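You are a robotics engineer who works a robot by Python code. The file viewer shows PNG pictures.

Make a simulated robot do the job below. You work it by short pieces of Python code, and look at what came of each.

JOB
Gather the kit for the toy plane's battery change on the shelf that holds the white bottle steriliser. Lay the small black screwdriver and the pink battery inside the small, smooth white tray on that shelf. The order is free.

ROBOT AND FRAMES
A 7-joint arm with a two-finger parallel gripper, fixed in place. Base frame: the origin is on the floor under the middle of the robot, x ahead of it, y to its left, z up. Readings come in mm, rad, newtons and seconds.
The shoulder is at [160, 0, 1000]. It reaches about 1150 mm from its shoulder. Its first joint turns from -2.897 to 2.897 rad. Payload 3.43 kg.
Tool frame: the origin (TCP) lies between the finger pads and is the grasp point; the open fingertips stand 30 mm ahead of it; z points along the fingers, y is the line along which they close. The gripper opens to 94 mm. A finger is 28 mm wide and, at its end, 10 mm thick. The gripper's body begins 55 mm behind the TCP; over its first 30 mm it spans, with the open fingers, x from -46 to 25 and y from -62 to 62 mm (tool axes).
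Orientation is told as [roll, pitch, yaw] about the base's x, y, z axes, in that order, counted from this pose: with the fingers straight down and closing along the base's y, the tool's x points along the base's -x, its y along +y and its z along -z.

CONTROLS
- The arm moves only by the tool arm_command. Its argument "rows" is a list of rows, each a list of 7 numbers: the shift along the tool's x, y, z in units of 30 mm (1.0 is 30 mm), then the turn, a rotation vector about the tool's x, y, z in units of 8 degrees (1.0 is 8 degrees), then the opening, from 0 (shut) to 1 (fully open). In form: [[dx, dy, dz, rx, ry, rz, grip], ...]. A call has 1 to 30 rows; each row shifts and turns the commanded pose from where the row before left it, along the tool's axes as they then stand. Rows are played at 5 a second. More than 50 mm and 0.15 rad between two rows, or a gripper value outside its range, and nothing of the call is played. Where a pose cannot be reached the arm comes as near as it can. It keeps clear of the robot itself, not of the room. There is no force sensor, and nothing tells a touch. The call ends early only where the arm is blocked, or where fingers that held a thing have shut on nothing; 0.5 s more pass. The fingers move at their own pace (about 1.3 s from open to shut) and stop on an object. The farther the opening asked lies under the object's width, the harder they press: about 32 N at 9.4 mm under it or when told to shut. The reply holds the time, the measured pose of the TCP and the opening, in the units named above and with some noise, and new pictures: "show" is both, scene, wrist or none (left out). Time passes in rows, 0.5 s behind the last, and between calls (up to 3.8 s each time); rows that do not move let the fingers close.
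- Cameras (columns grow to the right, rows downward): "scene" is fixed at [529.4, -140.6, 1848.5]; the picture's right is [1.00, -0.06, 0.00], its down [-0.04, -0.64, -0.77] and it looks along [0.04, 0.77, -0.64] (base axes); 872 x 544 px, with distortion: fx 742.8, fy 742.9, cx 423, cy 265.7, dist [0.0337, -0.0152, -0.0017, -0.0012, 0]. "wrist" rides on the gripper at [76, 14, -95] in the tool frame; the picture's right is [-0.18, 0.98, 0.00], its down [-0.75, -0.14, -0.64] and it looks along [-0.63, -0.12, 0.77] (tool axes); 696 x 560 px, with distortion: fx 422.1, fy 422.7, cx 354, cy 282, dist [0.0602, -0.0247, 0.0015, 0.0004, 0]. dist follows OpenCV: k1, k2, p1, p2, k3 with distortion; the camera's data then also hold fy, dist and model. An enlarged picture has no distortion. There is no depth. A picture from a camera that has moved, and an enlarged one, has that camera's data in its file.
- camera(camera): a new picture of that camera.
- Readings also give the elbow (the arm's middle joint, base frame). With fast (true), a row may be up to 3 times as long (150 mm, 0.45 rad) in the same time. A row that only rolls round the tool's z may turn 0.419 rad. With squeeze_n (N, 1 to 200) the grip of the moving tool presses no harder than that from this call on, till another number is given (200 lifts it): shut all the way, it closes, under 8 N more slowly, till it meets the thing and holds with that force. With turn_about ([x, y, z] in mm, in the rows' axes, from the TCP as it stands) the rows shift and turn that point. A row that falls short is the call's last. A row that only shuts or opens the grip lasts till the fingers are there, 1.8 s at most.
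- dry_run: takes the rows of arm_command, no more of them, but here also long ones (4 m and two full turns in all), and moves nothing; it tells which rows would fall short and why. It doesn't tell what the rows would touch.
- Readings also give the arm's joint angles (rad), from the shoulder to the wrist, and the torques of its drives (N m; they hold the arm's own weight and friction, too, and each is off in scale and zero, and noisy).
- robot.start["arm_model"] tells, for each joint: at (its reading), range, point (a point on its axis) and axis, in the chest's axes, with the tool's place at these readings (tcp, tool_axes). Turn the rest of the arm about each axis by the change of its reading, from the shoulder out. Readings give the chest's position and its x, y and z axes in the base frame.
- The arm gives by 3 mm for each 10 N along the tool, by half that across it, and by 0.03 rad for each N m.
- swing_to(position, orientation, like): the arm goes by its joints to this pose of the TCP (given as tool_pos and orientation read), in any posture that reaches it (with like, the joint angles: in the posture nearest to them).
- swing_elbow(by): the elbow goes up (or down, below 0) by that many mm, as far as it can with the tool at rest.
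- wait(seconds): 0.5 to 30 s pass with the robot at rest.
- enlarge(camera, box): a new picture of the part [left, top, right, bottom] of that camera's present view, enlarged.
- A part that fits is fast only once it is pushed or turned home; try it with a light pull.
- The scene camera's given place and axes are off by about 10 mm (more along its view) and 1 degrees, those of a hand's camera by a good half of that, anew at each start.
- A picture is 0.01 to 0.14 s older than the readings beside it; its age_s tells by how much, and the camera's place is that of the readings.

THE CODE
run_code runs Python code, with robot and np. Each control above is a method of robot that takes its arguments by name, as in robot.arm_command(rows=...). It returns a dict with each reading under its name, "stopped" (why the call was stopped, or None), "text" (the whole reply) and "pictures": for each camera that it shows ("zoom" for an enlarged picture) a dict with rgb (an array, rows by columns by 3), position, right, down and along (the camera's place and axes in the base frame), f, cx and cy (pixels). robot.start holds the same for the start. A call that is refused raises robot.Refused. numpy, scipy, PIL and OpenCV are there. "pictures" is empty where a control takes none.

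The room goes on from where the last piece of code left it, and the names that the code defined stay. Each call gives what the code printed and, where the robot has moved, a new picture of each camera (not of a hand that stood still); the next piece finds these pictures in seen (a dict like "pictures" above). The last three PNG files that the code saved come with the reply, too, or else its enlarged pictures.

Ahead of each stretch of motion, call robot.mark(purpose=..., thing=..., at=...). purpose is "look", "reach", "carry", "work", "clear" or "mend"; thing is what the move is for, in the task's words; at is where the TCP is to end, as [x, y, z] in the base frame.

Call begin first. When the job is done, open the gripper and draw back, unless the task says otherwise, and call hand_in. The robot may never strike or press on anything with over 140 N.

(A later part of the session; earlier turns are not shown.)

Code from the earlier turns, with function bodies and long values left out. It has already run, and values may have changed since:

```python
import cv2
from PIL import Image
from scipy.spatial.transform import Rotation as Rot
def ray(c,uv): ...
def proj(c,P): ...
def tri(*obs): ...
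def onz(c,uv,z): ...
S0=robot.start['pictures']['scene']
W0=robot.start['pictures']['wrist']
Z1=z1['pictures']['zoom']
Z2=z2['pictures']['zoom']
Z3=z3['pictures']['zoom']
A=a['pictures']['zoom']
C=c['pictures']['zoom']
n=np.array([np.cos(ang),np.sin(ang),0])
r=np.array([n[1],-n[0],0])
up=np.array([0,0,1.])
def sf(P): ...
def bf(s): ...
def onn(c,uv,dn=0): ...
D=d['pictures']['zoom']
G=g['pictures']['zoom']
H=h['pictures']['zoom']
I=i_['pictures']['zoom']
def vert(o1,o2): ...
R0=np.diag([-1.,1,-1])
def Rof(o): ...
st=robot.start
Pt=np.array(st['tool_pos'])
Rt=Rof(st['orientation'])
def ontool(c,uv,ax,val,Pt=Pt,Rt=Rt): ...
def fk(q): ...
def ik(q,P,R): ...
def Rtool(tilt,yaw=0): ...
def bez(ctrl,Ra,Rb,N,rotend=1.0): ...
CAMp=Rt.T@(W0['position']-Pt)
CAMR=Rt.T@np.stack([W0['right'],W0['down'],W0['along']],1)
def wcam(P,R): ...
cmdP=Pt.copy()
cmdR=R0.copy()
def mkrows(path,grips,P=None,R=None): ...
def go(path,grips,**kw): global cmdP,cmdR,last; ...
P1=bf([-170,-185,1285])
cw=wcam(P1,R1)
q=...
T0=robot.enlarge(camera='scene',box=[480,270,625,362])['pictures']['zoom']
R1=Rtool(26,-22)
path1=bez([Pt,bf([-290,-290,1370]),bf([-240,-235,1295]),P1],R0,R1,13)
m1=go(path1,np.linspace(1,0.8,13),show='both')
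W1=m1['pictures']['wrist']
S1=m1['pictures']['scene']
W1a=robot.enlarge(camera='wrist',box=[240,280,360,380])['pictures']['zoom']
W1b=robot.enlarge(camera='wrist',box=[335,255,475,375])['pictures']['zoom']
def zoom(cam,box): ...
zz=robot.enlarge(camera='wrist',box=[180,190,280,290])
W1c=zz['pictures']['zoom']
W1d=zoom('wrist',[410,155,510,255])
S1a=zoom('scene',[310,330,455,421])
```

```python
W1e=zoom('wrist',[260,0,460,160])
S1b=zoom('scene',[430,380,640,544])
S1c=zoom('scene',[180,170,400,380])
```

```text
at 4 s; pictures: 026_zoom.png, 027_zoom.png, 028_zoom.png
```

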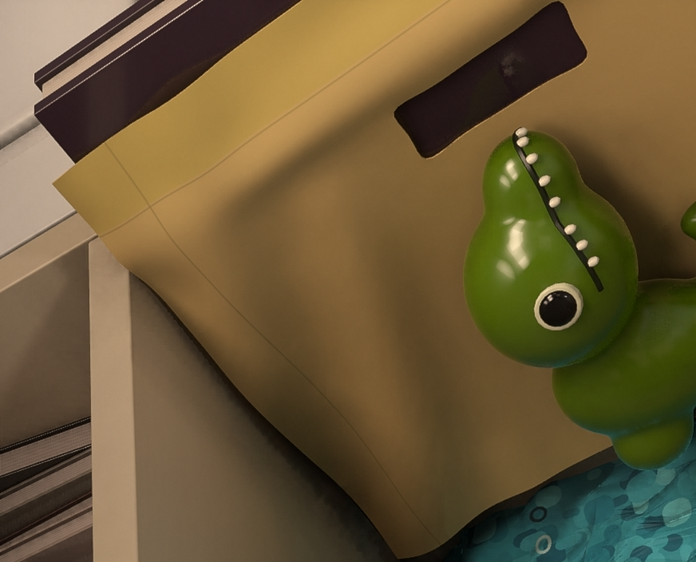

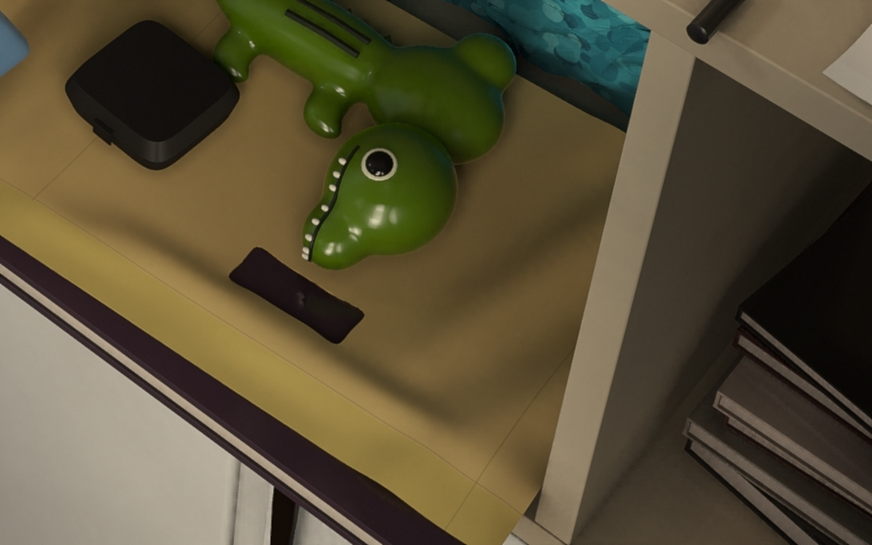

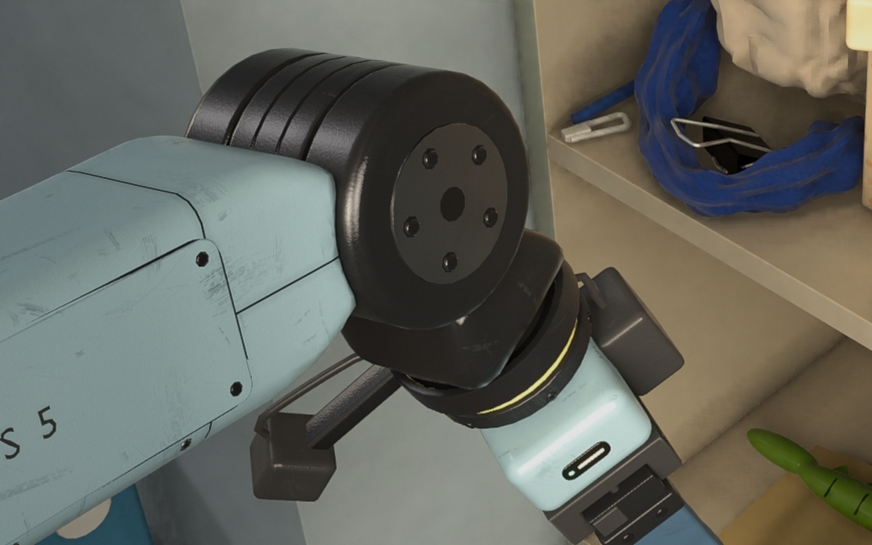

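```python
from scipy.optimize import least_squares
def camM(c):
    M=np.stack([c['right'],c['down'],c['along']],1);u,_,v=np.linalg.svd(M);return u@v
Pm1=np.array(m1['tool_pos']);Rm1=Rof(m1['orientation'])
print(Rm1.T@(W1['position']-Pm1),np.degrees(Rot.from_matrix(CAMR.T@Rm1.T@camM(W1)).as_rotvec()))
CAMp=(Rt.T@(W0['position']-Pt)+Rm1.T@(W1['position']-Pm1))/2
CAMR=Rot.from_matrix([Rt.T@camM(W0),Rm1.T@camM(W1)]).mean().as_matrix()
def toolof(c):
    R=camM(c)@CAMR.T;return c['position']-R@CAMp,R
def isscene(c): return np.linalg.norm(c['position']-S0['position'])<1
def cor(c,x=None):
    x=X if x is None else x
    dd=x[0:6] if isscene(c) else x[6:12]
    M=camM(c);M2=M@Rot.from_rotvec(np.radians(dd[3:])).as_matrix()
    return dict(c,position=c['position']+M@dd[:3],right=M2[:,0],down=M2[:,1],along=M2[:,2])
pts={'UV':[(T0,(806,195)),(W1b,(274,469))],'OFF':[(Z1,(564,194)),(W1b,(194,486))],
'batnear':[(Z2,(352,248)),(W1a,(503,287))],'sdend':[(Z2,(345,437)),(W1a,(233,239))],'sdtip':[(Z2,(546,212)),(W1a,(508,349))],
'divL':[(Z2,(271,431)),(W1a,(369,103)),(Z3,(171,452))],'divR':[(Z2,(343,475)),(W1a,(287,127)),(Z3,(145,472))],
'paper':[(Z2,(552,499)),(W1a,(124,292))],'eye':[(S1b,(379,164)),(W1e,(559,307))],'tooth':[(S1b,(342,161)),(W1e,(593,262))],
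'cross':[(S1b,(476,482)),(W1e,(149,206))],'tail':[(S1a,(604,40)),(C,(571,206))],
'trayFL':[(T0,(178,307)),(W1b,(447,203)),(Z3,(382,341))],'trayFR':[(T0,(410,445)),(W1b,(134,285)),(Z3,(271,425))],
'trayBR':[(T0,(689,183)),(W1b,(362,405))],'shelfcorner':[(S1a,(227,290)),(C,(502,77))]}
sig={'trayFL':3,'trayFR':3,'trayBR':4,'tail':2,'shelfcorner':2}
# tool-fixed: (image, wrist image at same pose, uv, sx, sy, width, extra y, sigma)
tf=[(W1c,W1,(270,112),1,-1,75.0,0,1),(W1c,W1,(424,468),-1,-1,75.0,0,1),(W1d,W1,(270,101),1,1,75.0,0,1),
(H,W0,(175,44),1,1,94,0,1),(I,W0,(448,59),1,-1,94,0,1),(I,W0,(521,208),-1,-1,94,0,1),
(G,W0,(485,220),1,1,94,0,1),(G,W0,(609,216),-1,1,94,0,1),(G,W0,(432,516),0,-1,94,6.5,3),(S1a,W1,(556,447),0,-1,75,4,3)]
def solve(pts,tf,verbose=True):
    names=list(pts);x0=np.r_[np.zeros(12),13.5,0.5,30,np.concatenate([tri(*pts[k])[0] for k in names])]
    def res(x,show=False):
        o=[x[0:3]/np.array([7,7,12]),x[3:6]/0.8,x[6:9]/4,x[9:12]/0.5,(x[12:15]-[13.5,0.5,30])/[.5,.5,.3]]
        for j,k in enumerate(names):
            P=x[15+3*j:18+3*j]
            e_=[(proj(cor(c,x),P)[0]-uv) for c,uv in pts[k]]
            if show: print(k,sf(P),np.round(e_,1).tolist())
            o+=[ee/(sig.get(k,1)*np.hypot(1.5,c['f']*0.0008)) for ee,(c,uv) in zip(e_,pts[k])]
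        for c,w,uv,sx,sy,wd,ey,s_ in tf:
            P,R=toolof(w);ee=proj(cor(c,x),P+R@np.array([sx*x[12],sy*(wd/2+x[13]+ey),x[14]]))[0]-uv
            if show: print('tf',ee.round(1))
            o.append(ee/(s_*np.hypot(1.5,c['f']*0.0008)))
        return np.concatenate(o)
    s=least_squares(res,x0)
    if verbose:
        res(s.x,True);print(s.x[:15].round(2),s.cost)
        sd=np.sqrt(np.diag(np.linalg.inv(s.jac.T@s.jac)));print('sd',sd[:15].round(2),sd[15+3*names.index('sdend'):][:3].round(2))
    return s.x,{k:s.x[15+3*j:18+3*j] for j,k in enumerate(names)}
X,PP=solve(pts,tf)
```

```text
[ 76.76962294  13.39544432 -95.90811783] [ 0.04536665 -0.03838783 -0.08151554]
UV [ -50.3  110.6 1228.1] [[0.0, 0.3], [0.1, 0.1]]
OFF [ -30.3  110.4 1228. ] [[0.0, 0.4], [0.2, 0.1]]
batnear [ -14.3   52.  1208.1] [[-0.0, 2.0], [0.6, 0.5]]
sdend [   9.4    8.  1205.1] [[-0.1, 1.0], [0.3, 0.3]]
sdtip [  10.9   91.7 1204.8] [[-0.0, 1.4], [0.4, 0.4]]
divL [ -10.2   19.5 1182.6] [[0.8, -2.0], [-0.8, 0.1], [0.3, -1.2]]
divR [   7.1   19.3 1182.2] [[0.8, -2.7], [-0.6, -0.3], [-0.2, -0.7]]
paper [  47.9   24.5 1201.1] [[-0.0, 0.0], [0.0, 0.0]]
eye [-142.3   82.3  932.4] [[0.1, -0.2], [-0.1, -0.1]]
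tooth [-157.8   75.9  927.8] [[0.1, -0.4], [-0.1, -0.1]]
cross [-32.2   1.6 889.9] [[-0.5, 0.9], [0.3, 0.4]]
tail [-418.1  152.2  892.4] [[0.8, -1.3], [-0.6, -0.6]]
trayFL [-133.2    7.5 1220.9] [[-1.0, -3.0], [-1.3, -0.3], [1.0, -0.5]]
trayFR [ -76.     5.1 1221.2] [[0.9, -0.6], [0.9, -0.1], [-1.5, 0.0]]
trayBR [ -74.2  107.4 1219.5] [[-0.1, -0.4], [-0.1, -0.1]]
shelfcorner [-454.    25.3  861.5] [[-4.3, 5.0], [2.5, 2.6]]
tf [ 1.  -0.4]
tf [-1.1 -2.6]
tf [0.2 0.2]
tf [-0.1 -0.3]
tf [-0.   0.1]
tf [-0.1  3.5]
tf [0.1 0.5]
tf [-0.6  0.5]
tf [ 4.2 -1.6]
tf [ -3.2 -24.3]
[ 6.120e+00 -6.890e+00  1.738e+01 -4.400e-01  2.800e-01  1.000e-02
  4.780e+00 -5.500e-01 -6.900e-01  5.300e-01  6.400e-01 -4.700e-01
  1.365e+01  7.200e-01  3.001e+01] 12.782980806244376
sd [4.54 2.67 3.2  0.2  0.33 0.17 0.58 0.53 1.09 0.16 0.2  0.12 0.14 0.32
 0.3 ] [2.81 1.15 1.07]
at 4 s; pictures: none, as the robot has not moved
```

```python
Ac=cor(A);Dc=cor(D)
print('upper shelf',[sf(onn(Dc,uv,19.5)) for uv in [(465,121),(455,162),(396,97),(388,138),(668,240)]])
zt=sf(onn(Dc,(465,121),19.5))[2]
stick=[onz(Dc,uv,zt) for uv in [(304,488),(383,496),(466,121)]];print([sf(s) for s in stick])
q1=np.array(m1['joint angles']);p_,R_,jp,ja=fk(q1);print(p_,Pm1)
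im=S1['rgb'].copy();Sc=cor(S1)
for rad,col in ((0,(255,0,0)),(35,(0,255,0)),(50,(255,255,0))):
    for k in np.linspace(0,1,12):
        for s_ in ((0,) if rad==0 else (-30,30)):
            upv=np.cross(ja[4],ja[5]);upv*=np.sign(upv[2])
            u=proj(Sc,jp[5]*(1-k)+jp[4]*k+rad*upv+s_*ja[5])[0];cv2.circle(im,tuple(int(v) for v in u),2,col,-1)
Image.fromarray(im).save('ov.png')
def tcp_from_corner(c_s,R): return bf(c_s)-R@np.array([13.65,0,30])
Rg=Rtool(22,-1)
Pg=tcp_from_corner([9.7,25,1202.3],Rg);Ppre=Pg-30*Rg[:,2]
off=P1-toolof(W1)[0];print('off',off,sf(Pg),sf(Ppre))
path2=bez([P1,bf([-100,-135,1265])+off,bf([10,-60,1262])+off,Ppre+off],R1,Rg,13)
q=q1
for P,R in path2:
    q=ik(q,P-off,R);_,_,jp,_=fk(q)
    fa=np.linspace(jp[5],jp[4],30);sk=np.r_[np.linspace(stick[1],stick[2],30),[stick[0]]]
    print(sf(P-off),'wrist',sf(jp[5]),'fa',sf(jp[4]),'axis-slat',np.linalg.norm(fa[:,None]-sk[None],axis=2).min().round())
```

```text
upper shelf [array([-170.1,   19.5, 1547.7]), array([-172.9,   19.5, 1531.2]), array([-201. ,   19.5, 1548. ]), array([-203.6,   19.5, 1531.3]), array([ -83.3,   19.5, 1530.1])]
[array([ -67.7, -199.2, 1547.7]), array([ -49.4, -188.4, 1547.7]), array([-169.8,   19.8, 1547.7])]
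[ 515.84015213  386.467854   1288.54494295] [ 516.6  388.3 1288.9]
off [ 1.18488804  0.24848372 -3.98524082] [   9.7   26.4 1235.2] [   9.5   15.2 1263. ]
[-162.3 -180.  1286.3] wrist [-194.8 -263.3 1470.8] fa [-170.1 -558.9 1518.7] axis-slat 162.0
[-149.6 -170.8 1282.7] wrist [-180.1 -254.1 1467.5] fa [-165.3 -549.9 1517.5] axis-slat 149.0
[-133.2 -159.  1278.8] wrist [-161.3 -242.1 1464.1] fa [-159. -538. 1516.] axis-slat 133.0
[-114.2 -144.8 1274.9] wrist [-139.4 -227.6 1460.7] fa [-151.6 -523.  1514.2] axis-slat 116.0
[ -93.4 -128.6 1271.5] wrist [-115.5 -211.1 1457.9] fa [-143.1 -505.3 1511.9] axis-slat 102.0
[ -71.9 -110.8 1268.6] wrist [ -90.8 -192.7 1455.6] fa [-133.8 -485.2 1509.1] axis-slat 93.0
[ -50.9  -91.6 1266.3] wrist [ -66.5 -172.9 1453.9] fa [-123.8 -463.2 1505.6] axis-slat 88.0
[ -31.5  -71.4 1264.7] wrist [ -43.9 -151.9 1452.8] fa [-113.4 -440.1 1501.2] axis-slat 86.0
[ -15.   -50.6 1263.6] wrist [ -24.3 -130.3 1452.3] fa [-103.3 -416.8 1495.9] axis-slat 86.0
[  -2.5  -30.1 1263. ] wrist [  -9.  -108.9 1452.2] fa [ -94.3 -394.4 1490.1] axis-slat 85.0
[   5.4  -11.1 1262.9] wrist [ 1.1000e+00 -8.9100e+01  1.4524e+03] fa [ -87.5 -374.4 1484.2] axis-slat 85.0
[   8.9    4.6 1262.9] wrist [   6.4  -72.7 1452.8] fa [ -83.1 -358.3 1478.9] axis-slat 86.0
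[   9.5   15.2 1263. ] wrist [   8.2  -61.6 1453.1] fa [ -81.1 -347.6 1475.2] axis-slat 86.0
at 4 s; pictures: ov.png
```

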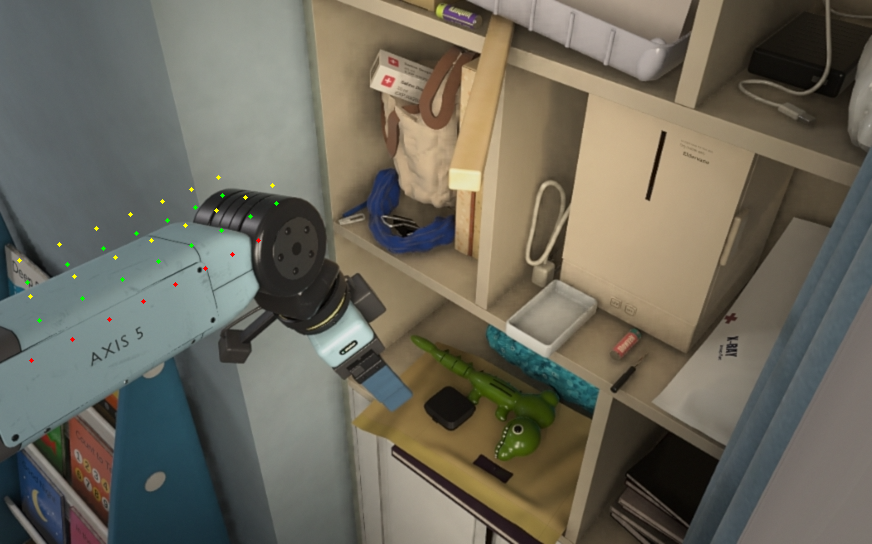

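```python
robot.mark(purpose='reach',thing='small black screwdriver',at=Pg.tolist())
m2=go(path2,np.r_[np.linspace(0.75,0.22,10),[0.22]*3],show='both')
W2=m2['pictures']['wrist'];S2=m2['pictures']['scene']
W2a=zoom('wrist',[270,85,420,205])
W2b=zoom('wrist',[290,160,430,320])
S2a=zoom('scene',[550,310,695,401])
```

```text
time_s: 6.9
tool_pos: [785.0, 408.5, 1260.9]
orientation: [0.0, -0.382, 0.789]
gripper_width: 20.7
joint angles: [-0.686, 0.393, -0.195, 1.262, 0.192, 1.129, -0.321]
joint torques: [-1.2, -29.0, -0.51, -14.33, 0.09, -0.41, 0.3]
elbow: [346.9, 139.3, 1441.8]
joints allow a turn about the tool's z of: [3.665, -2.967]
chest position: [159.8, 0.1, 997.4]
chest axes: [[1.0, 0.0, -0.0006], [0.0, 1.0, 0.0], [0.0006, 0.0, 1.0]]
stopped None sf [   8.3   15.3 1260.9] cmd [  10.2   16.2 1259.1] rot err [-0.08  0.08  0.11]
at 7 s; pictures: scene, wrist, 030_zoom.png, 031_zoom.png, 032_zoom.png
```

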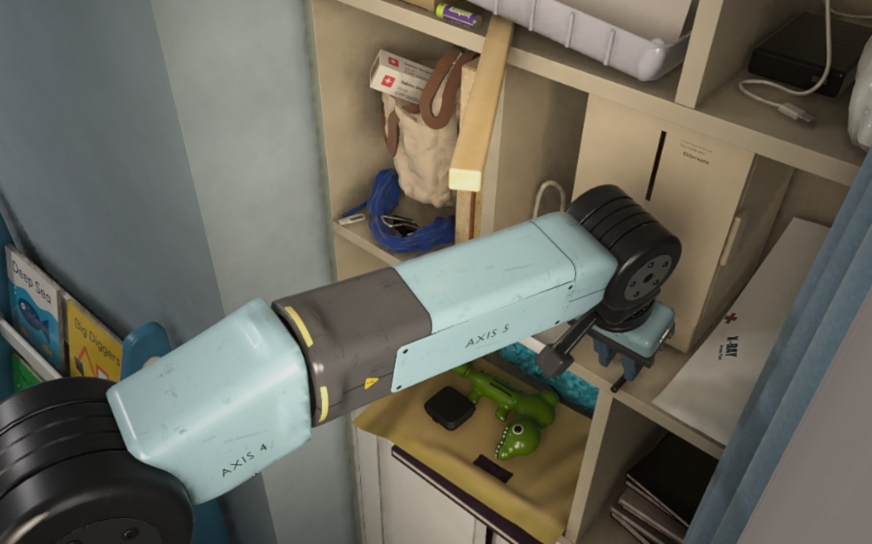

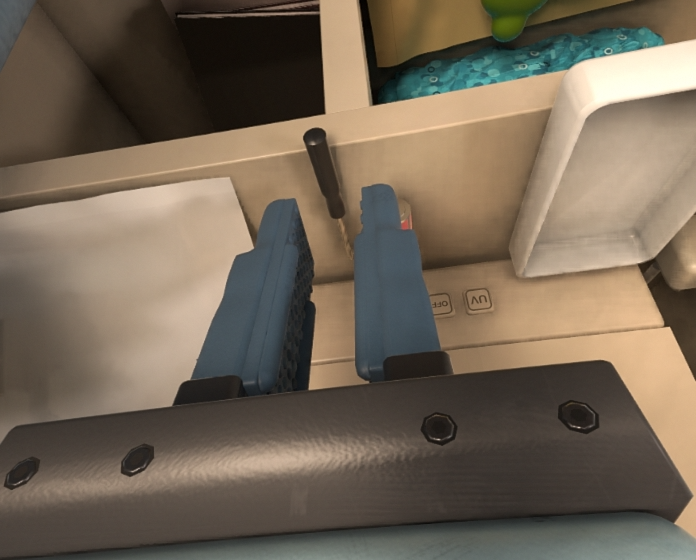

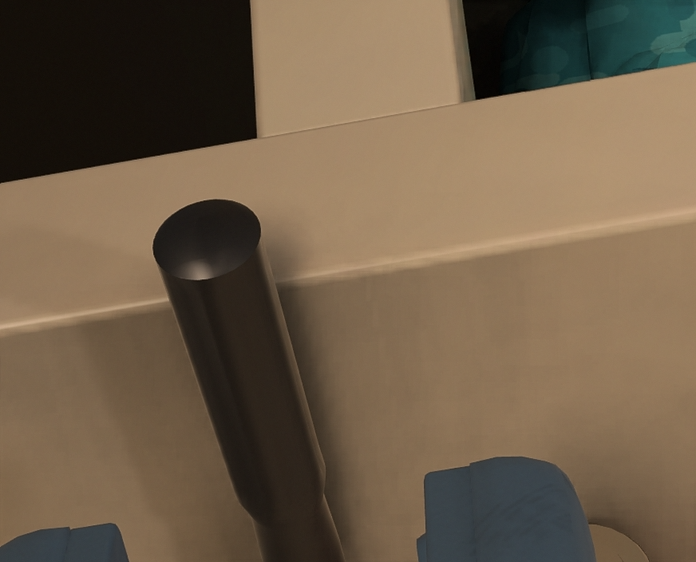

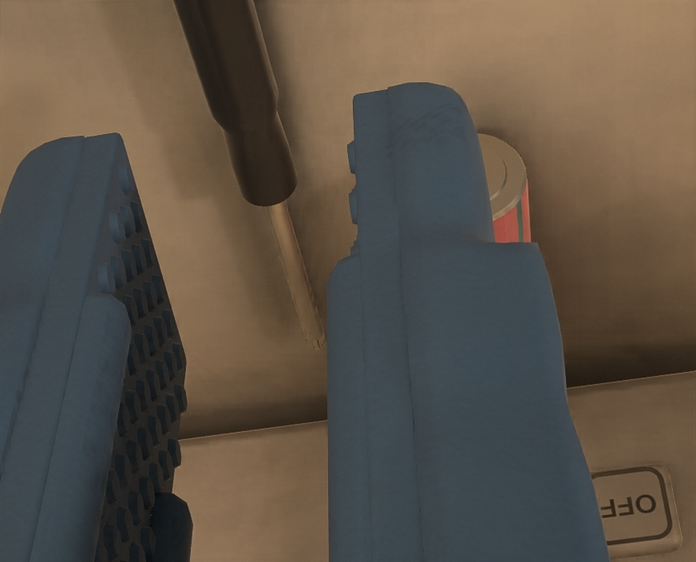

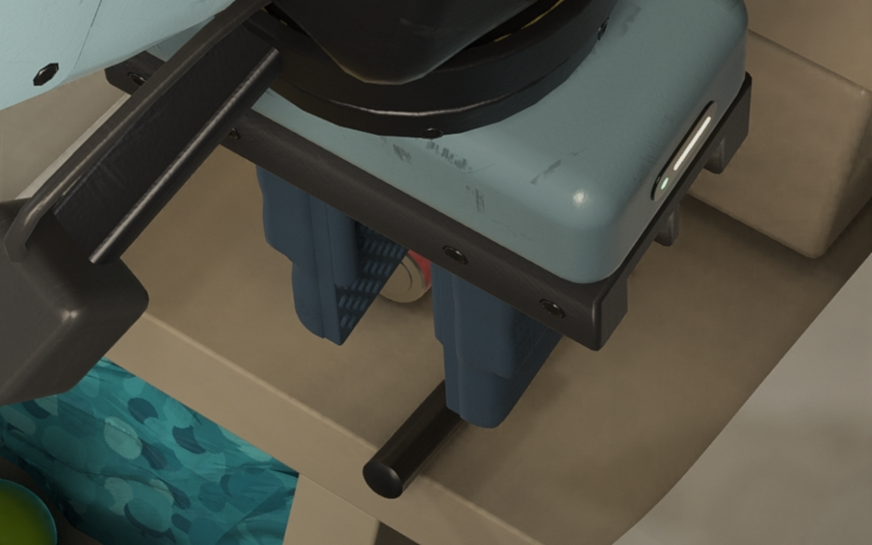

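```python
W2c=zoom('wrist',[440,170,696,340])
W2d=zoom('wrist',[500,20,696,200])
W2e=zoom('wrist',[180,130,330,250])
Pm2=np.array(m2['tool_pos']);Rm2=Rof(m2['orientation'])
print(Rm2.T@(W2['position']-Pm2),sf(toolof(W2)[0]),sf(toolof(W2a)[0]),sf(toolof(W2e)[0]))
```

```text
[ 74.92067474  14.09573921 -94.86660441] [   8.2   17.1 1260.9] [   8.2   17.1 1260.9] [   8.2   17.1 1260.9]
at 7 s; pictures: 034_zoom.png, 035_zoom.png, 036_zoom.png
```

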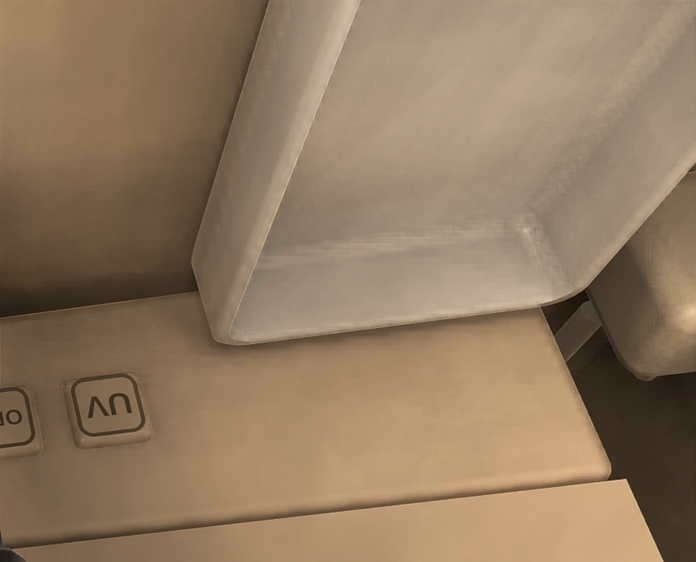

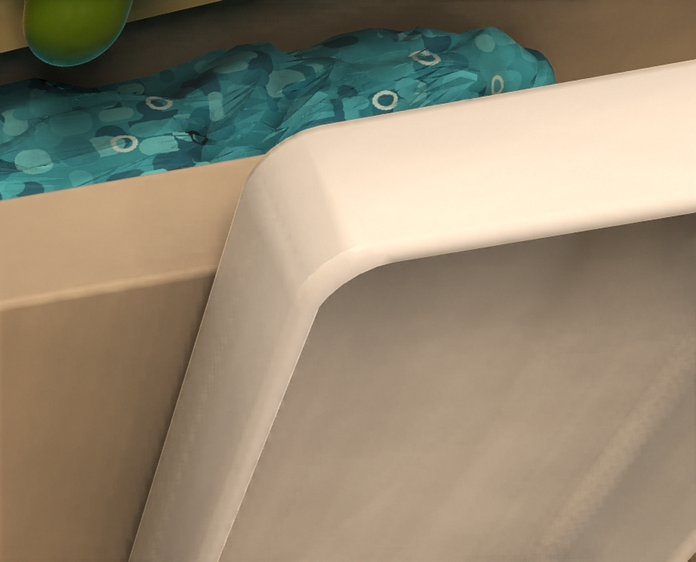

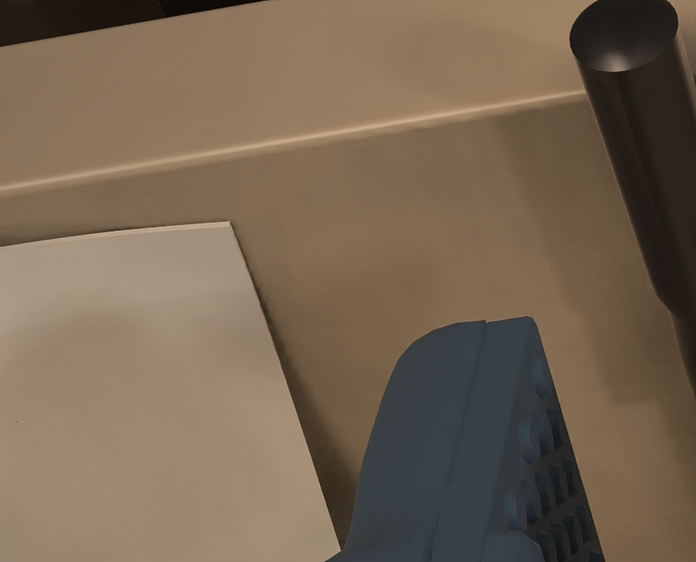

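```python
CAMp=np.array([76,14,-95.2]);CAMR=Rot.from_matrix([Rt.T@camM(W0),Rm1.T@camM(W1),Rm2.T@camM(W2)]).mean().as_matrix()
pts['UV'].append((W2c,(109,404)));pts['OFF'].append((W2b,(628,507)))
pts['sdend'].append((W2a,(207,239)));pts['sdtip'].append((W2b,(319,349)))
pts['divL'].append((W2a,(463,102)));pts['divR'].append((W2a,(258,138)))
pts['paper'].append((W2e,(230,224)))
pts['ring1']=[(T0,(201,464)),(W2d,(385,100))];pts['ring2']=[(Z1,(325,398)),(W2d,(124,143))]
pts['door']=[(W1b,(660,513)),(W2c,(626,480)),(Z1,(347,26))]
tf=tf[:8]+[(W2b,W2,(120,131),1,-1,20.7,0,1),(W2b,W2,(354,94),1,1,20.7,0,1),(W2b,W2,(188,364),-1,-1,20.7,0,1),(S2a,W2,(340,346),1,1,20.7,0,0.5)]
X,PP=solve(pts,tf)
P2,R2=toolof(W2)
print('tcp',sf(P2),'low corner',sf(P2+R2@np.array([13.65,0,30])))
cc=cor(W2a);dep=(PP['sdend']-cc['position'])@cc['along'];print('handle dia',108/cc['f']*dep)
nf=(sf(PP['divL'])[1]+sf(PP['divR'])[1])/2
print('edge',[sf(onn(cor(c_),uv,nf+0.3)) for c_,uv in [(W2a,(0,331)),(W2a,(690,216)),(W2e,(0,191)),(W2d,(200,273)),(W1a,(0,305)),(W1a,(640,124)),(W1b,(580,83)),(Z2,(200,330))]])
```

```text
UV [ -49.1  115.9 1227.3] [[0.5, 0.3], [-0.4, -0.6], [0.3, 0.3]]
OFF [ -28.9  115.7 1227.4] [[0.2, -0.1], [0.1, 0.4], [-0.0, -0.3]]
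batnear [ -12.5   56.7 1207. ] [[-0.0, 1.9], [0.5, 0.5]]
sdend [  11.6   12.7 1203.9] [[0.2, -1.1], [2.9, 1.6], [-0.9, -0.9]]
sdtip [  13.    96.9 1203.7] [[0.8, 1.8], [-0.2, 0.1], [0.4, 0.2]]
divL [  -8.6   23.6 1181.1] [[-1.5, -2.1], [-0.0, -0.3], [-0.9, -1.2], [-0.3, 0.4]]
divR [   9.2   23.7 1180.5] [[0.3, -2.2], [-0.3, -0.9], [-1.4, -0.3], [0.1, 0.3]]
paper [  50.3   29.1 1199.8] [[-1.2, -0.7], [1.3, -0.1], [-0.7, -0.0]]
eye [-142.9   86.3  929.5] [[-0.2, 0.7], [0.2, 0.2]]
tooth [-158.5   79.8  924.9] [[-0.2, 0.5], [0.2, 0.2]]
cross [-31.4   5.5 886.2] [[-1.0, 1.8], [0.5, 0.7]]
tail [-420.   153.4  894.1] [[1.4, -2.3], [-1.0, -1.1]]
trayFL [-132.7   11.5 1219.7] [[-1.2, -3.4], [-1.4, -0.5], [1.1, -0.3]]
trayFR [ -74.7    9.3 1219.9] [[0.7, -0.9], [1.1, -0.4], [-2.0, 0.7]]
trayBR [ -73.4  112.4 1218.7] [[-0.1, -0.8], [-0.2, -0.2]]
shelfcorner [-455.6   26.1  862.6] [[-2.9, 3.4], [1.7, 1.8]]
ring1 [-263.   245.3  898.1] [[0.1, -0.4], [-0.0, -0.1]]
ring2 [-169.   231.7  911.7] [[-1.4, -0.2], [-0.4, 0.2]]
door [-130.9  120.4 1252.2] [[-0.8, -1.1], [0.5, 0.2], [1.9, -1.5]]
tf [ 1.  -0.9]
tf [-0.7 -0.8]
tf [0.9 1.1]
tf [0.1 0.2]
tf [-0.3 -0.2]
tf [-0.1  4.3]
tf [1.2 0.4]
tf [-0.7  0.8]
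tf [ 0.7 -0.3]
tf [-0.7 -0.3]
tf [-0.9 -2.1]
tf [ 0.3 -0. ]
[13.32 -3.86  9.08 -0.17 -0.08 -0.16  3.98 -1.05 -1.35  0.4   0.9  -0.47
 13.75  0.68 30.02] 15.393838496248677
sd [2.49 2.01 1.17 0.15 0.16 0.08 0.24 0.27 0.56 0.06 0.08 0.1  0.09 0.13
 0.3 ] [0.59 0.43 0.73]
tcp [   8.2   16.5 1261.1] low corner [   8.2   15.  1228.1]
handle dia 8.162173844109114
edge [array([  32. ,   23.9, 1197.5]), array([ -25.3,   23.9, 1198.7]), array([  68.8,   23.9, 1196.6]), array([ -69.8,   23.9, 1199.6]), array([  75.8,   24. , 1197.7]), array([ -60.6,   23.9, 1199.2]), array([-155.3,   24. , 1200. ]), array([ -28.6,   23.9, 1197.4])]
at 7 s; pictures: none, as the robot has not moved
```

```python
Pg=tcp_from_corner([11.9,28.5,1200.5],Rg)
off=cmdP-P2;print(off)
robot.mark(purpose='reach',thing='small black screwdriver',at=Pg.tolist())
path=bez([cmdP,Pg+off+np.array([0,0,12])-2*n,Pg+off],cmdR,Rg,6)
m3=go(path,0.18,show='both')
W3=m3['pictures']['wrist'];P3,R3=toolof(W3)
print('low corner',sf(P3+R3@np.array([13.65,0,30])))
W3a=zoom('wrist',[275,135,405,240])
S3a=zoom('scene',[550,330,695,421])
print(proj(cor(W3a),PP['sdend']),proj(cor(S3a),P3+R3@np.array([13.75,m3['gripper_width']/2+.7,30])))
```

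```text
[ 1.22196318 -1.609465   -2.00168663]
time_s: 8.4
tool_pos: [796.0, 415.7, 1233.7]
orientation: [0.0, -0.38, 0.789]
gripper_width: 16.5
joint angles: [-0.681, 0.424, -0.188, 1.278, 0.199, 1.084, -0.328]
joint torques: [-0.82, -29.65, -0.85, -14.08, 0.18, -0.33, 0.27]
elbow: [356.1, 147.5, 1438.5]
joints allow a turn about the tool's z of: [3.665, -2.967]
chest position: [159.8, 0.1, 997.4]
chest axes: [[1.0, 0.0, -0.0006], [0.0, 1.0, 0.0], [0.0006, 0.0, 1.0]]
stopped None sf [  11.2   28.1 1233.7] cmd [  13.9   29.6 1231.4] rot err [-0.16  0.16  0.11]
low corner [  12.2   27.9 1200.7]
[[235.37080856 170.16081808]] [[379.68125189 301.66453647]]
at 8 s; pictures: scene, wrist, 038_zoom.png, 039_zoom.png
```

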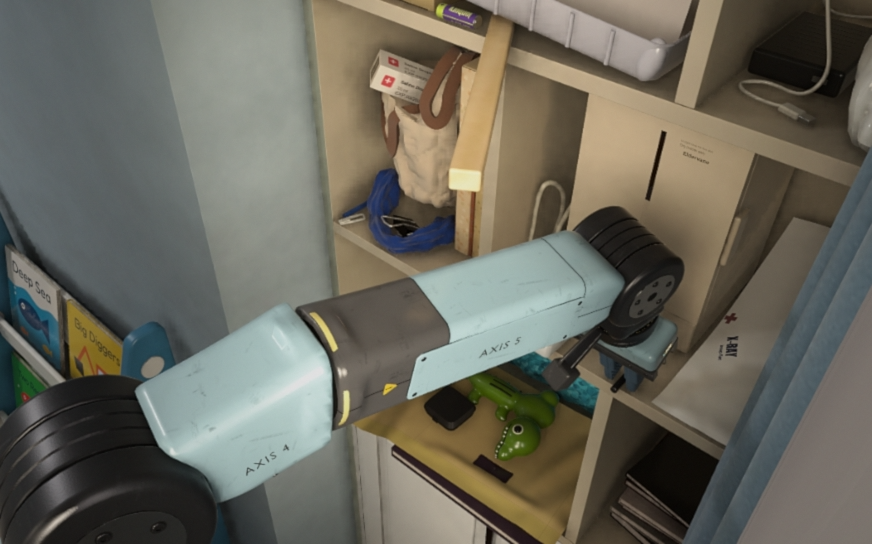

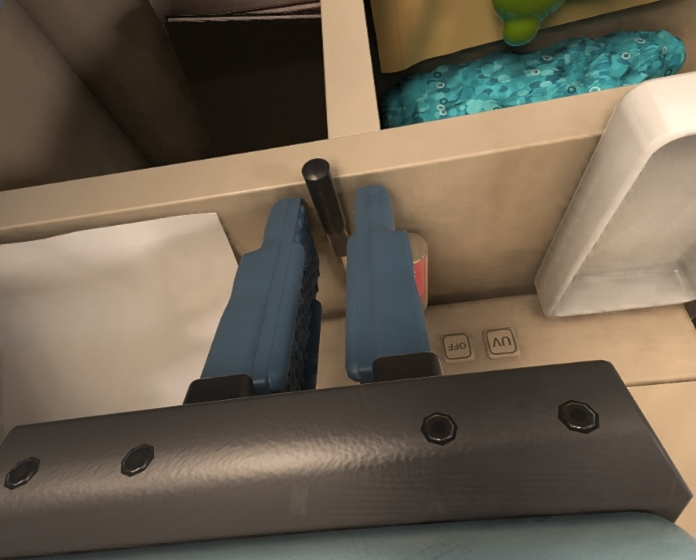

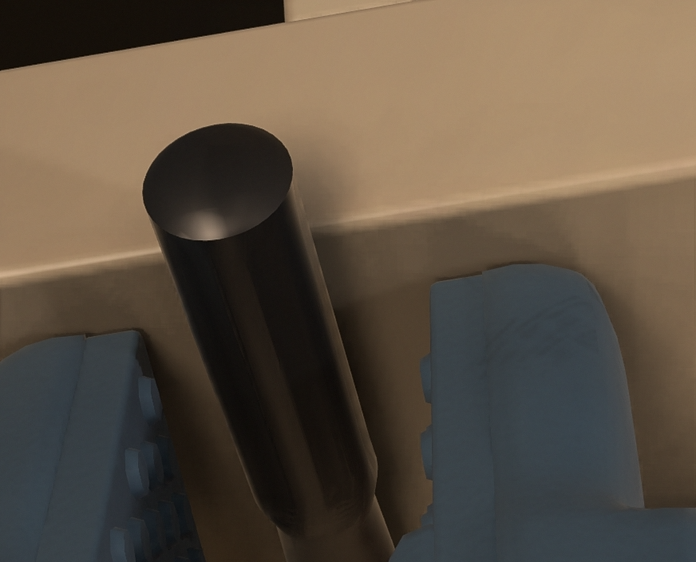

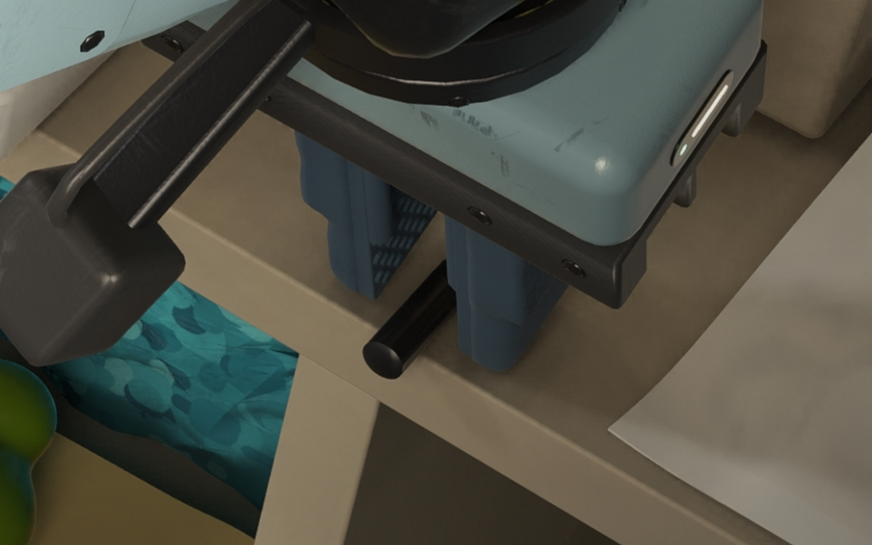

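```python
Tc=cor(T0);zr=1219.5
for nm,uvs in [('left in',[(200,284),(300,194),(440,71)]),('right in',[(440,427),(560,310),(680,197)]),('front in',[(200,329),(290,383),(385,439)]),('back in',[(485,69),(580,119),(675,171)]),('outer',[(290,389),(565,315),(296,190),(580,114)])]:
    print(nm,[sf(onz(Tc,uv,zr)) for uv in uvs])
print('right in W2',[sf(onz(cor(c_),uv,zr)) for c_,uv in [(W2d,(310,330)),(W2d,(220,560)),(W2c,(360,2)),(W2c,(245,295))]])
print('front in W2',[sf(onz(cor(c_),uv,zr)) for c_,uv in [(W2d,(400,262)),(W2d,(690,213))]])
print('back W2',[sf(onz(cor(c_),uv,zr)) for c_,uv in [(W2c,(270,338)),(W2c,(530,304))]])
print('left W2',[sf(onz(cor(c_),uv,zr)) for c_,uv in [(W2c,(610,262)),(W2c,(690,170))]])
print('outer bottom right',[sf(onz(cor(c_),uv,1200)) for c_,uv in [(W2d,(215,275)),(W2c,(200,240)),(T0,(560,385))]])
print('floor back edge',[sf(onn(cor(c_),uv,113)) for c_,uv in [(W1b,(450,320)),(W2c,(400,248)),(T0,(560,175))]])
robot.mark(purpose='reach',thing='small black screwdriver',at=Pg.tolist())
m4=go([(cmdP,cmdR)],0,squeeze_n=15,show='wrist')
W4a=zoom('wrist',[275,135,405,240])
```

```text
left in [array([-132.6,   19.4, 1219.5]), array([-132.6,   55.1, 1219.5]), array([-132. ,  107.2, 1219.5])]
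right in [array([ -73.1,   17.3, 1219.5]), array([ -72.9,   61.1, 1219.5]), array([ -72.1,  106.4, 1219.5])]
front in [array([-125. ,    8.7, 1219.5]), array([-102.5,    8. , 1219.5]), array([ -79.5,    7.5, 1219.5])]
back in [array([-125. ,  114.1, 1219.5]), array([-100.9,  113.7, 1219.5]), array([ -77.1,  112.7, 1219.5])]
outer [array([-101.5,    6.6, 1219.5]), array([ -71.4,   60.5, 1219.5]), array([-133.9,   55.6, 1219.5]), array([-101.8,  115.1, 1219.5])]
right in W2 [array([ -73. ,   15.1, 1219.5]), array([ -72.5,   51.1, 1219.5]), array([ -72.8,   26.8, 1219.5]), array([ -71.9,   95.9, 1219.5])]
front in W2 [array([ -79.2,    8.3, 1219.5]), array([-104.8,    8.7, 1219.5])]
back W2 [array([ -79.5,  113.5, 1219.5]), array([-125. ,  114.4, 1219.5])]
left W2 [array([-133.5,  102.7, 1219.5]), array([-133.8,   76.7, 1219.5])]
outer bottom right [array([ -71.4,   24.3, 1200. ]), array([ -70.9,  107.7, 1200. ]), array([ -69.9,   61. , 1200. ])]
floor back edge [array([ -96.1,  113. , 1204.5]), array([-106.8,  113. , 1204.9]), array([-102.9,  113. , 1202.6])]
time_s: 9.4
tool_pos: [796.1, 416.1, 1234.2]
orientation: [0.002, -0.38, 0.789]
gripper_width: 7.2
joint angles: [-0.679, 0.424, -0.188, 1.274, 0.199, 1.087, -0.326]
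joint torques: [-0.92, -29.37, -0.63, -14.1, 0.16, -0.36, 0.22]
elbow: [356.1, 147.5, 1438.5]
joints allow a turn about the tool's z of: [3.665, -2.967]
chest position: [159.8, 0.1, 997.4]
chest axes: [[1.0, 0.0, -0.0006], [0.0, 1.0, -0.0001], [0.0006, 0.0001, 1.0]]
stopped None sf [  11.    28.5 1234.2] cmd [  13.9   29.6 1231.4] rot err [-0.09  0.24  0.15]
at 9 s; pictures: scene, wrist, 042_zoom.png
```

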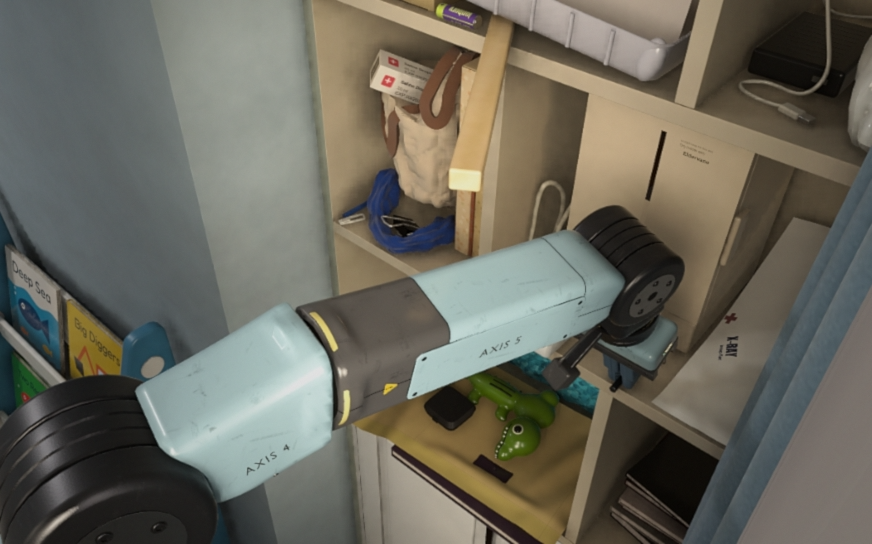

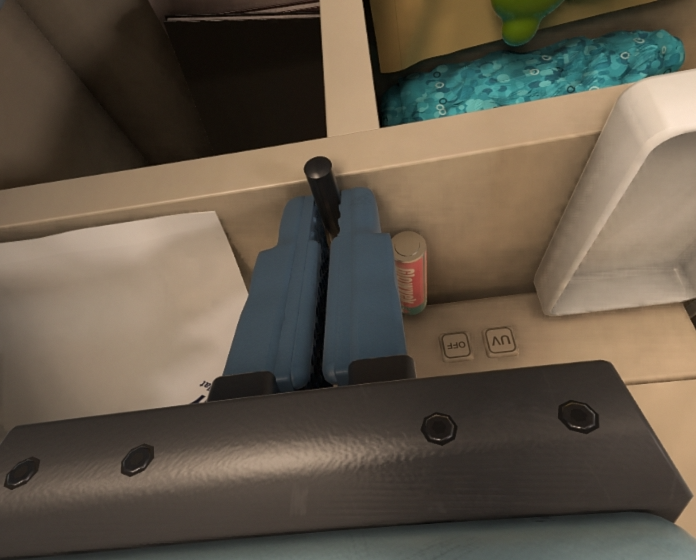

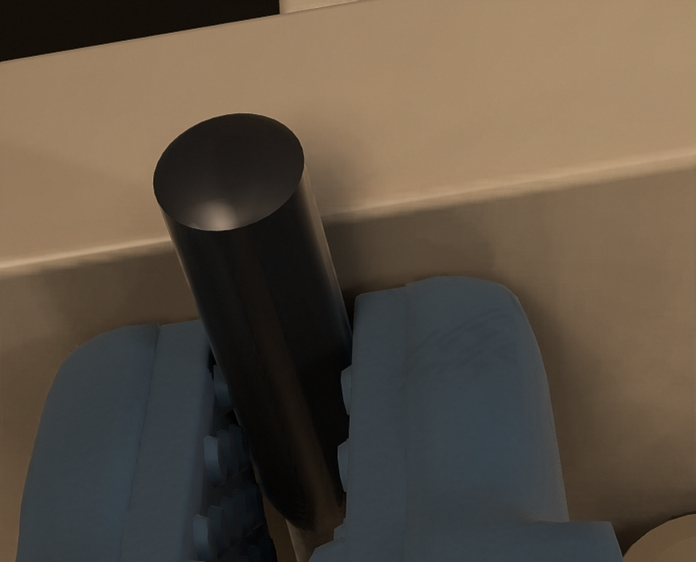

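```python
Pgm=(np.array(m3['tool_pos'])+np.array(m4['tool_pos'])+P3+toolof(m4['pictures']['wrist'])[0])/4
off=cmdP-Pgm;print('grasp',sf(Pgm),off)
Rp=Rtool(22,-5.5)
Pp=tcp_from_corner([-94,32.5,1200.7+3],Rp)
robot.mark(purpose='carry',thing='small black screwdriver',at=Pp.tolist())
path=bez([cmdP,cmdP+22*up,cmdP+31*up-10*r],cmdR,Rtool(22,-1.5),5)
m5=go(path,0,show='both')
W5=m5['pictures']['wrist']
W5a=zoom('wrist',[275,135,405,240])
S5a=zoom('scene',[550,310,695,401])
```

```text
grasp [  11.4   28.9 1233.4] [ 2.31351834 -1.3020656  -1.93229587]
time_s: 10.8
tool_pos: [790.4, 422.4, 1264.7]
orientation: [0.002, -0.381, 0.782]
gripper_width: 7.2
joint angles: [-0.691, 0.419, -0.188, 1.211, 0.185, 1.15, -0.291]
joint torques: [-0.31, -29.3, -0.64, -14.01, 0.21, -0.43, 0.27]
elbow: [351.1, 148.5, 1442.7]
joints allow a turn about the tool's z of: [3.665, -2.967]
chest position: [159.8, -0.0, 997.4]
chest axes: [[1.0, 0.0, -0.0006], [0.0, 1.0, 0.0], [0.0006, 0.0, 1.0]]
stopped None sf [   2.5   29.1 1264.7] cmd [   3.9   29.6 1262.4] rot err [-0.04  0.2   0.25]
at 11 s; pictures: scene, wrist, 045_zoom.png, 046_zoom.png
```

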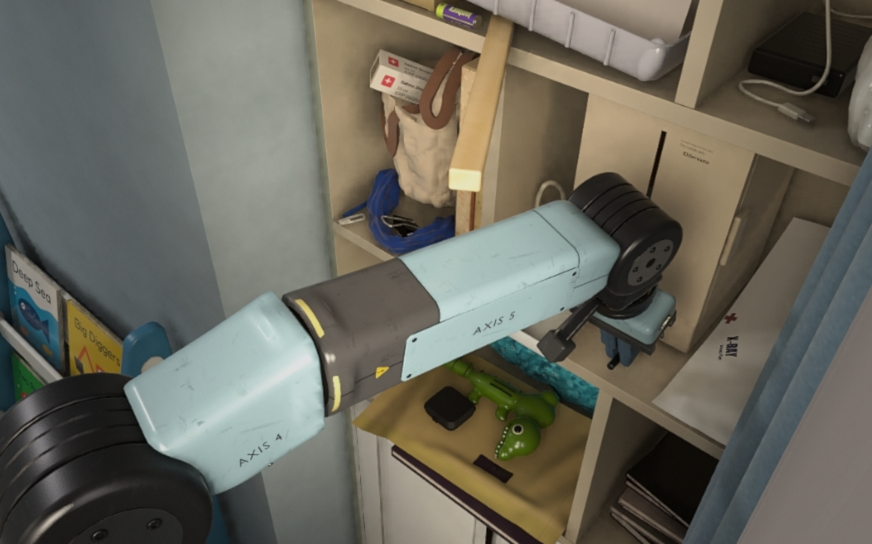

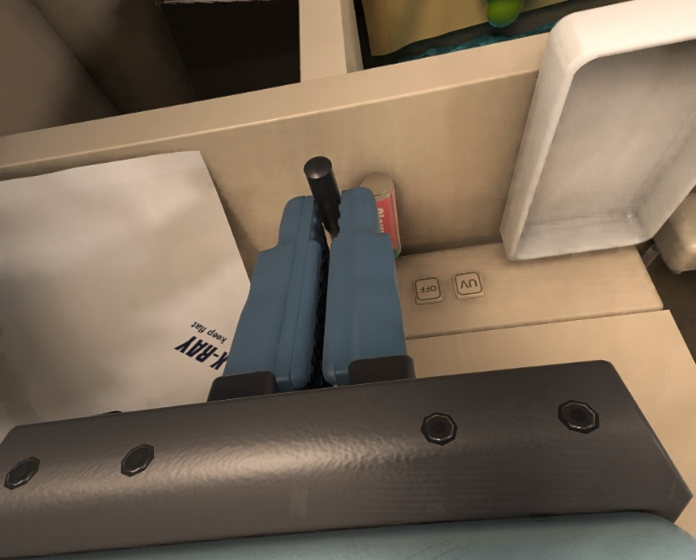

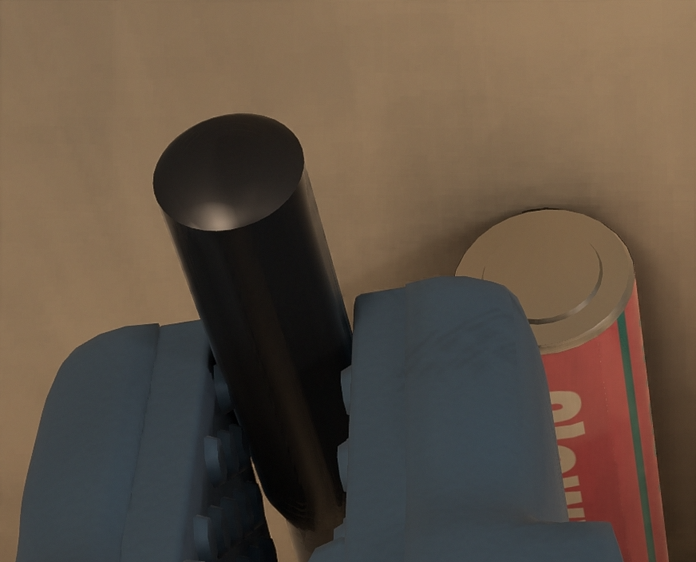

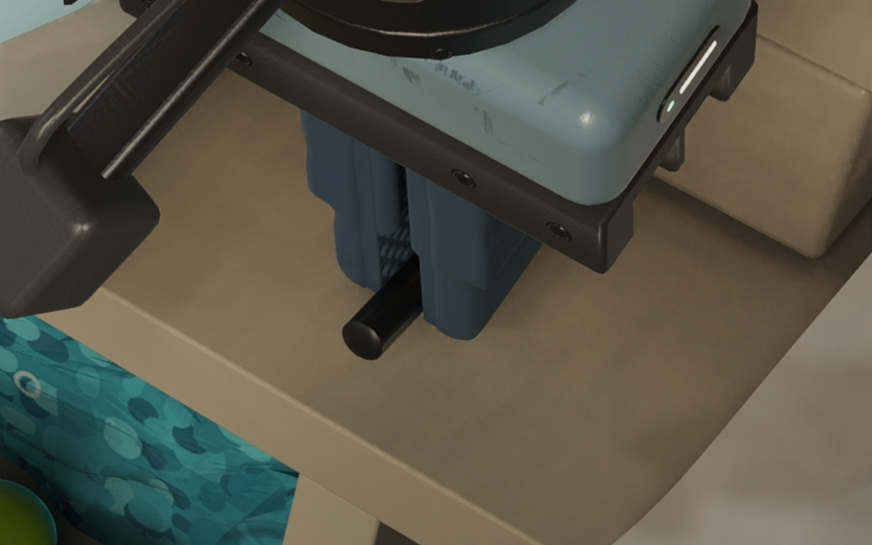

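```python
P5,R5=toolof(W5)
print('divider',sf(onn(cor(T0),(50,236),27.5)),sf(onn(cor(T0),(66,0),27.5)))
print('rail R end',ontool(cor(S5a),(605,273),2,-55,P5,R5),'rail L end',ontool(cor(W5),(610,361),2,-55,P5,R5))
print('bat near',tri((cor(W5a),(545,279)),(cor(W1a),(503,287)),(cor(Z2),(352,248))),sf(tri((cor(W5a),(545,279)),(cor(W1a),(503,287)),(cor(Z2),(352,248)))[0]))
off=0.5*off+0.25*(2*cmdP-P5-np.array(m5['tool_pos']));print(off)
Pa=Pp+off+21*up
path=bez([cmdP,cmdP-35*r+2*up,Pa+14*up+6*r,Pa],cmdR,Rp,8)
print([sf(p-off).tolist() for p,_ in path])
assert sf(onn(cor(T0),(50,236),27.5))[0]<-168
m6=go(path,0,show='both')
W6=m6['pictures']['wrist'];P6,R6=toolof(W6)
print('low corner',sf(P6+R6@np.array([13.65,0,30])))
W6a=zoom('wrist',[215,90,495,310])
```

```text
divider [-175.7   27.5 1200.4] [-176.3   27.5 1266.1]
rail R end [ 24.1 -48.2 -55. ] rail L end [ 22.9  47.  -55. ]
bat near (array([ 799.1,  453.2, 1207.4]), [1.0, 0.7, 0.4]) [ -12.5   57.3 1207.4]
[ 1.72959536 -1.29246071 -2.19835365]
[[-5.3, 29.4, 1265.0], [-16.8, 29.7, 1265.8], [-31.3, 30.2, 1266.6], [-47.3, 31.1, 1267.1], [-63.4, 32.0, 1267.0], [-77.8, 33.0, 1265.6], [-88.8, 33.7, 1262.4], [-93.9, 33.9, 1257.6]]
time_s: 12.8
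tool_pos: [725.5, 492.9, 1255.5]
orientation: [-0.002, -0.381, 0.712]
gripper_width: 7.2
joint angles: [-0.85, 0.394, -0.194, 1.271, 0.091, 1.101, -0.052]
joint torques: [-0.51, -28.59, -0.83, -14.24, 0.09, -0.3, 0.17]
elbow: [316.0, 165.1, 1442.2]
joints allow a turn about the tool's z of: [3.316, -3.142]
chest position: [159.8, 0.1, 997.4]
chest axes: [[1.0, 0.0, -0.0006], [0.0, 1.0, -0.0001], [0.0006, 0.0001, 1.0]]
stopped None sf [ -93.1   34.9 1255.5] cmd [ -91.7   34.2 1255.4] rot err [-0.19  0.06  0.15]
low corner [ -94.3   32.7 1222.4]
at 13 s; pictures: scene, wrist, 049_zoom.png
```

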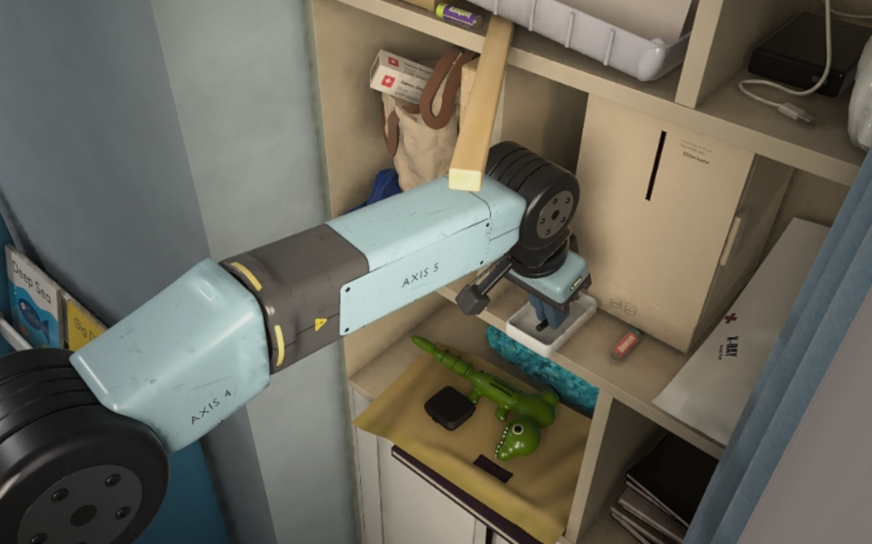

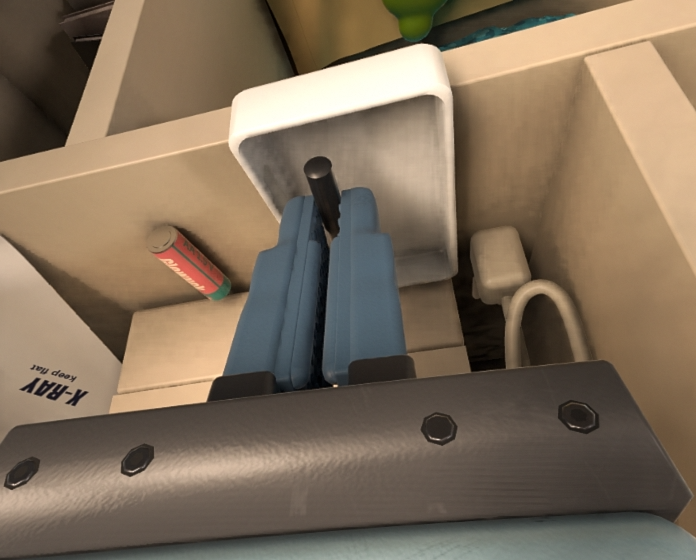

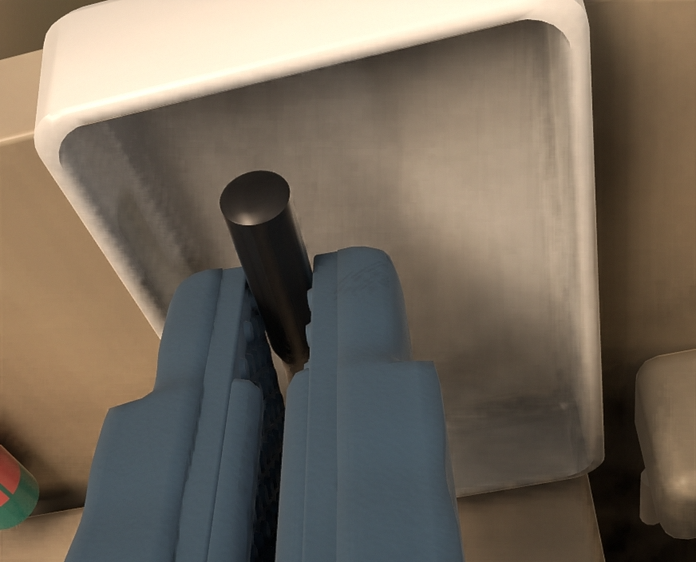

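```python
W6b=zoom('wrist',[125,205,255,315])
c6=cor(W6a)
print([sf(onz(c6,uv,zr)).tolist() for uv in [(100,121),(500,24),(70,177),(160,315),(593,150),(603,430),(520,486)]])
print('handle end',sf(P6+R6@ontool(cor(W5a),(228,172),1,0,P5,R5)))
cur=(P6+np.array(m6['tool_pos']))/2
dz=(Pgm[2]+2.3)-cur[2];print(dz)
m7=go(bez([cmdP,cmdP+dz*up],cmdR,cmdR,5),0,show='both')
W7=m7['pictures']['wrist'];P7,R7=toolof(W7)
print('low corner',sf(P7+R7@np.array([13.65,0,30])))
W7a=zoom('wrist',[275,135,405,240])
S7a=zoom('scene',[480,270,625,362])
```

```text
[[-80.9, 6.8, 1219.5], [-126.5, 7.5, 1219.5], [-73.7, 13.5, 1219.5], [-73.4, 41.6, 1219.5], [-135.4, 28.9, 1219.5], [-134.2, 97.4, 1219.5], [-117.8, 113.2, 1219.5]]
handle end [ -95.7   16.9 1226.4]
-19.76299682470585
time_s: 14.2
tool_pos: [724.3, 492.7, 1238.3]
orientation: [0.0, -0.381, 0.712]
gripper_width: 7.2
joint angles: [-0.873, 0.394, -0.227, 1.312, 0.11, 1.059, -0.066]
joint torques: [-0.67, -28.73, -1.28, -14.3, 0.01, -0.29, 0.24]
elbow: [314.3, 171.1, 1442.4]
joints allow a turn about the tool's z of: [3.491, -3.142]
chest position: [159.7, 0.1, 997.4]
chest axes: [[1.0, 0.0, -0.0005], [0.0, 1.0, -0.0001], [0.0005, 0.0001, 1.0]]
stopped None sf [ -93.8   33.9 1238.3] cmd [ -91.7   34.2 1235.7] rot err [-0.11  0.13  0.19]
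low corner [ -94.3   33.3 1204.6]
at 14 s; pictures: scene, wrist, 051_zoom.png, 053_zoom.png, 054_zoom.png
```

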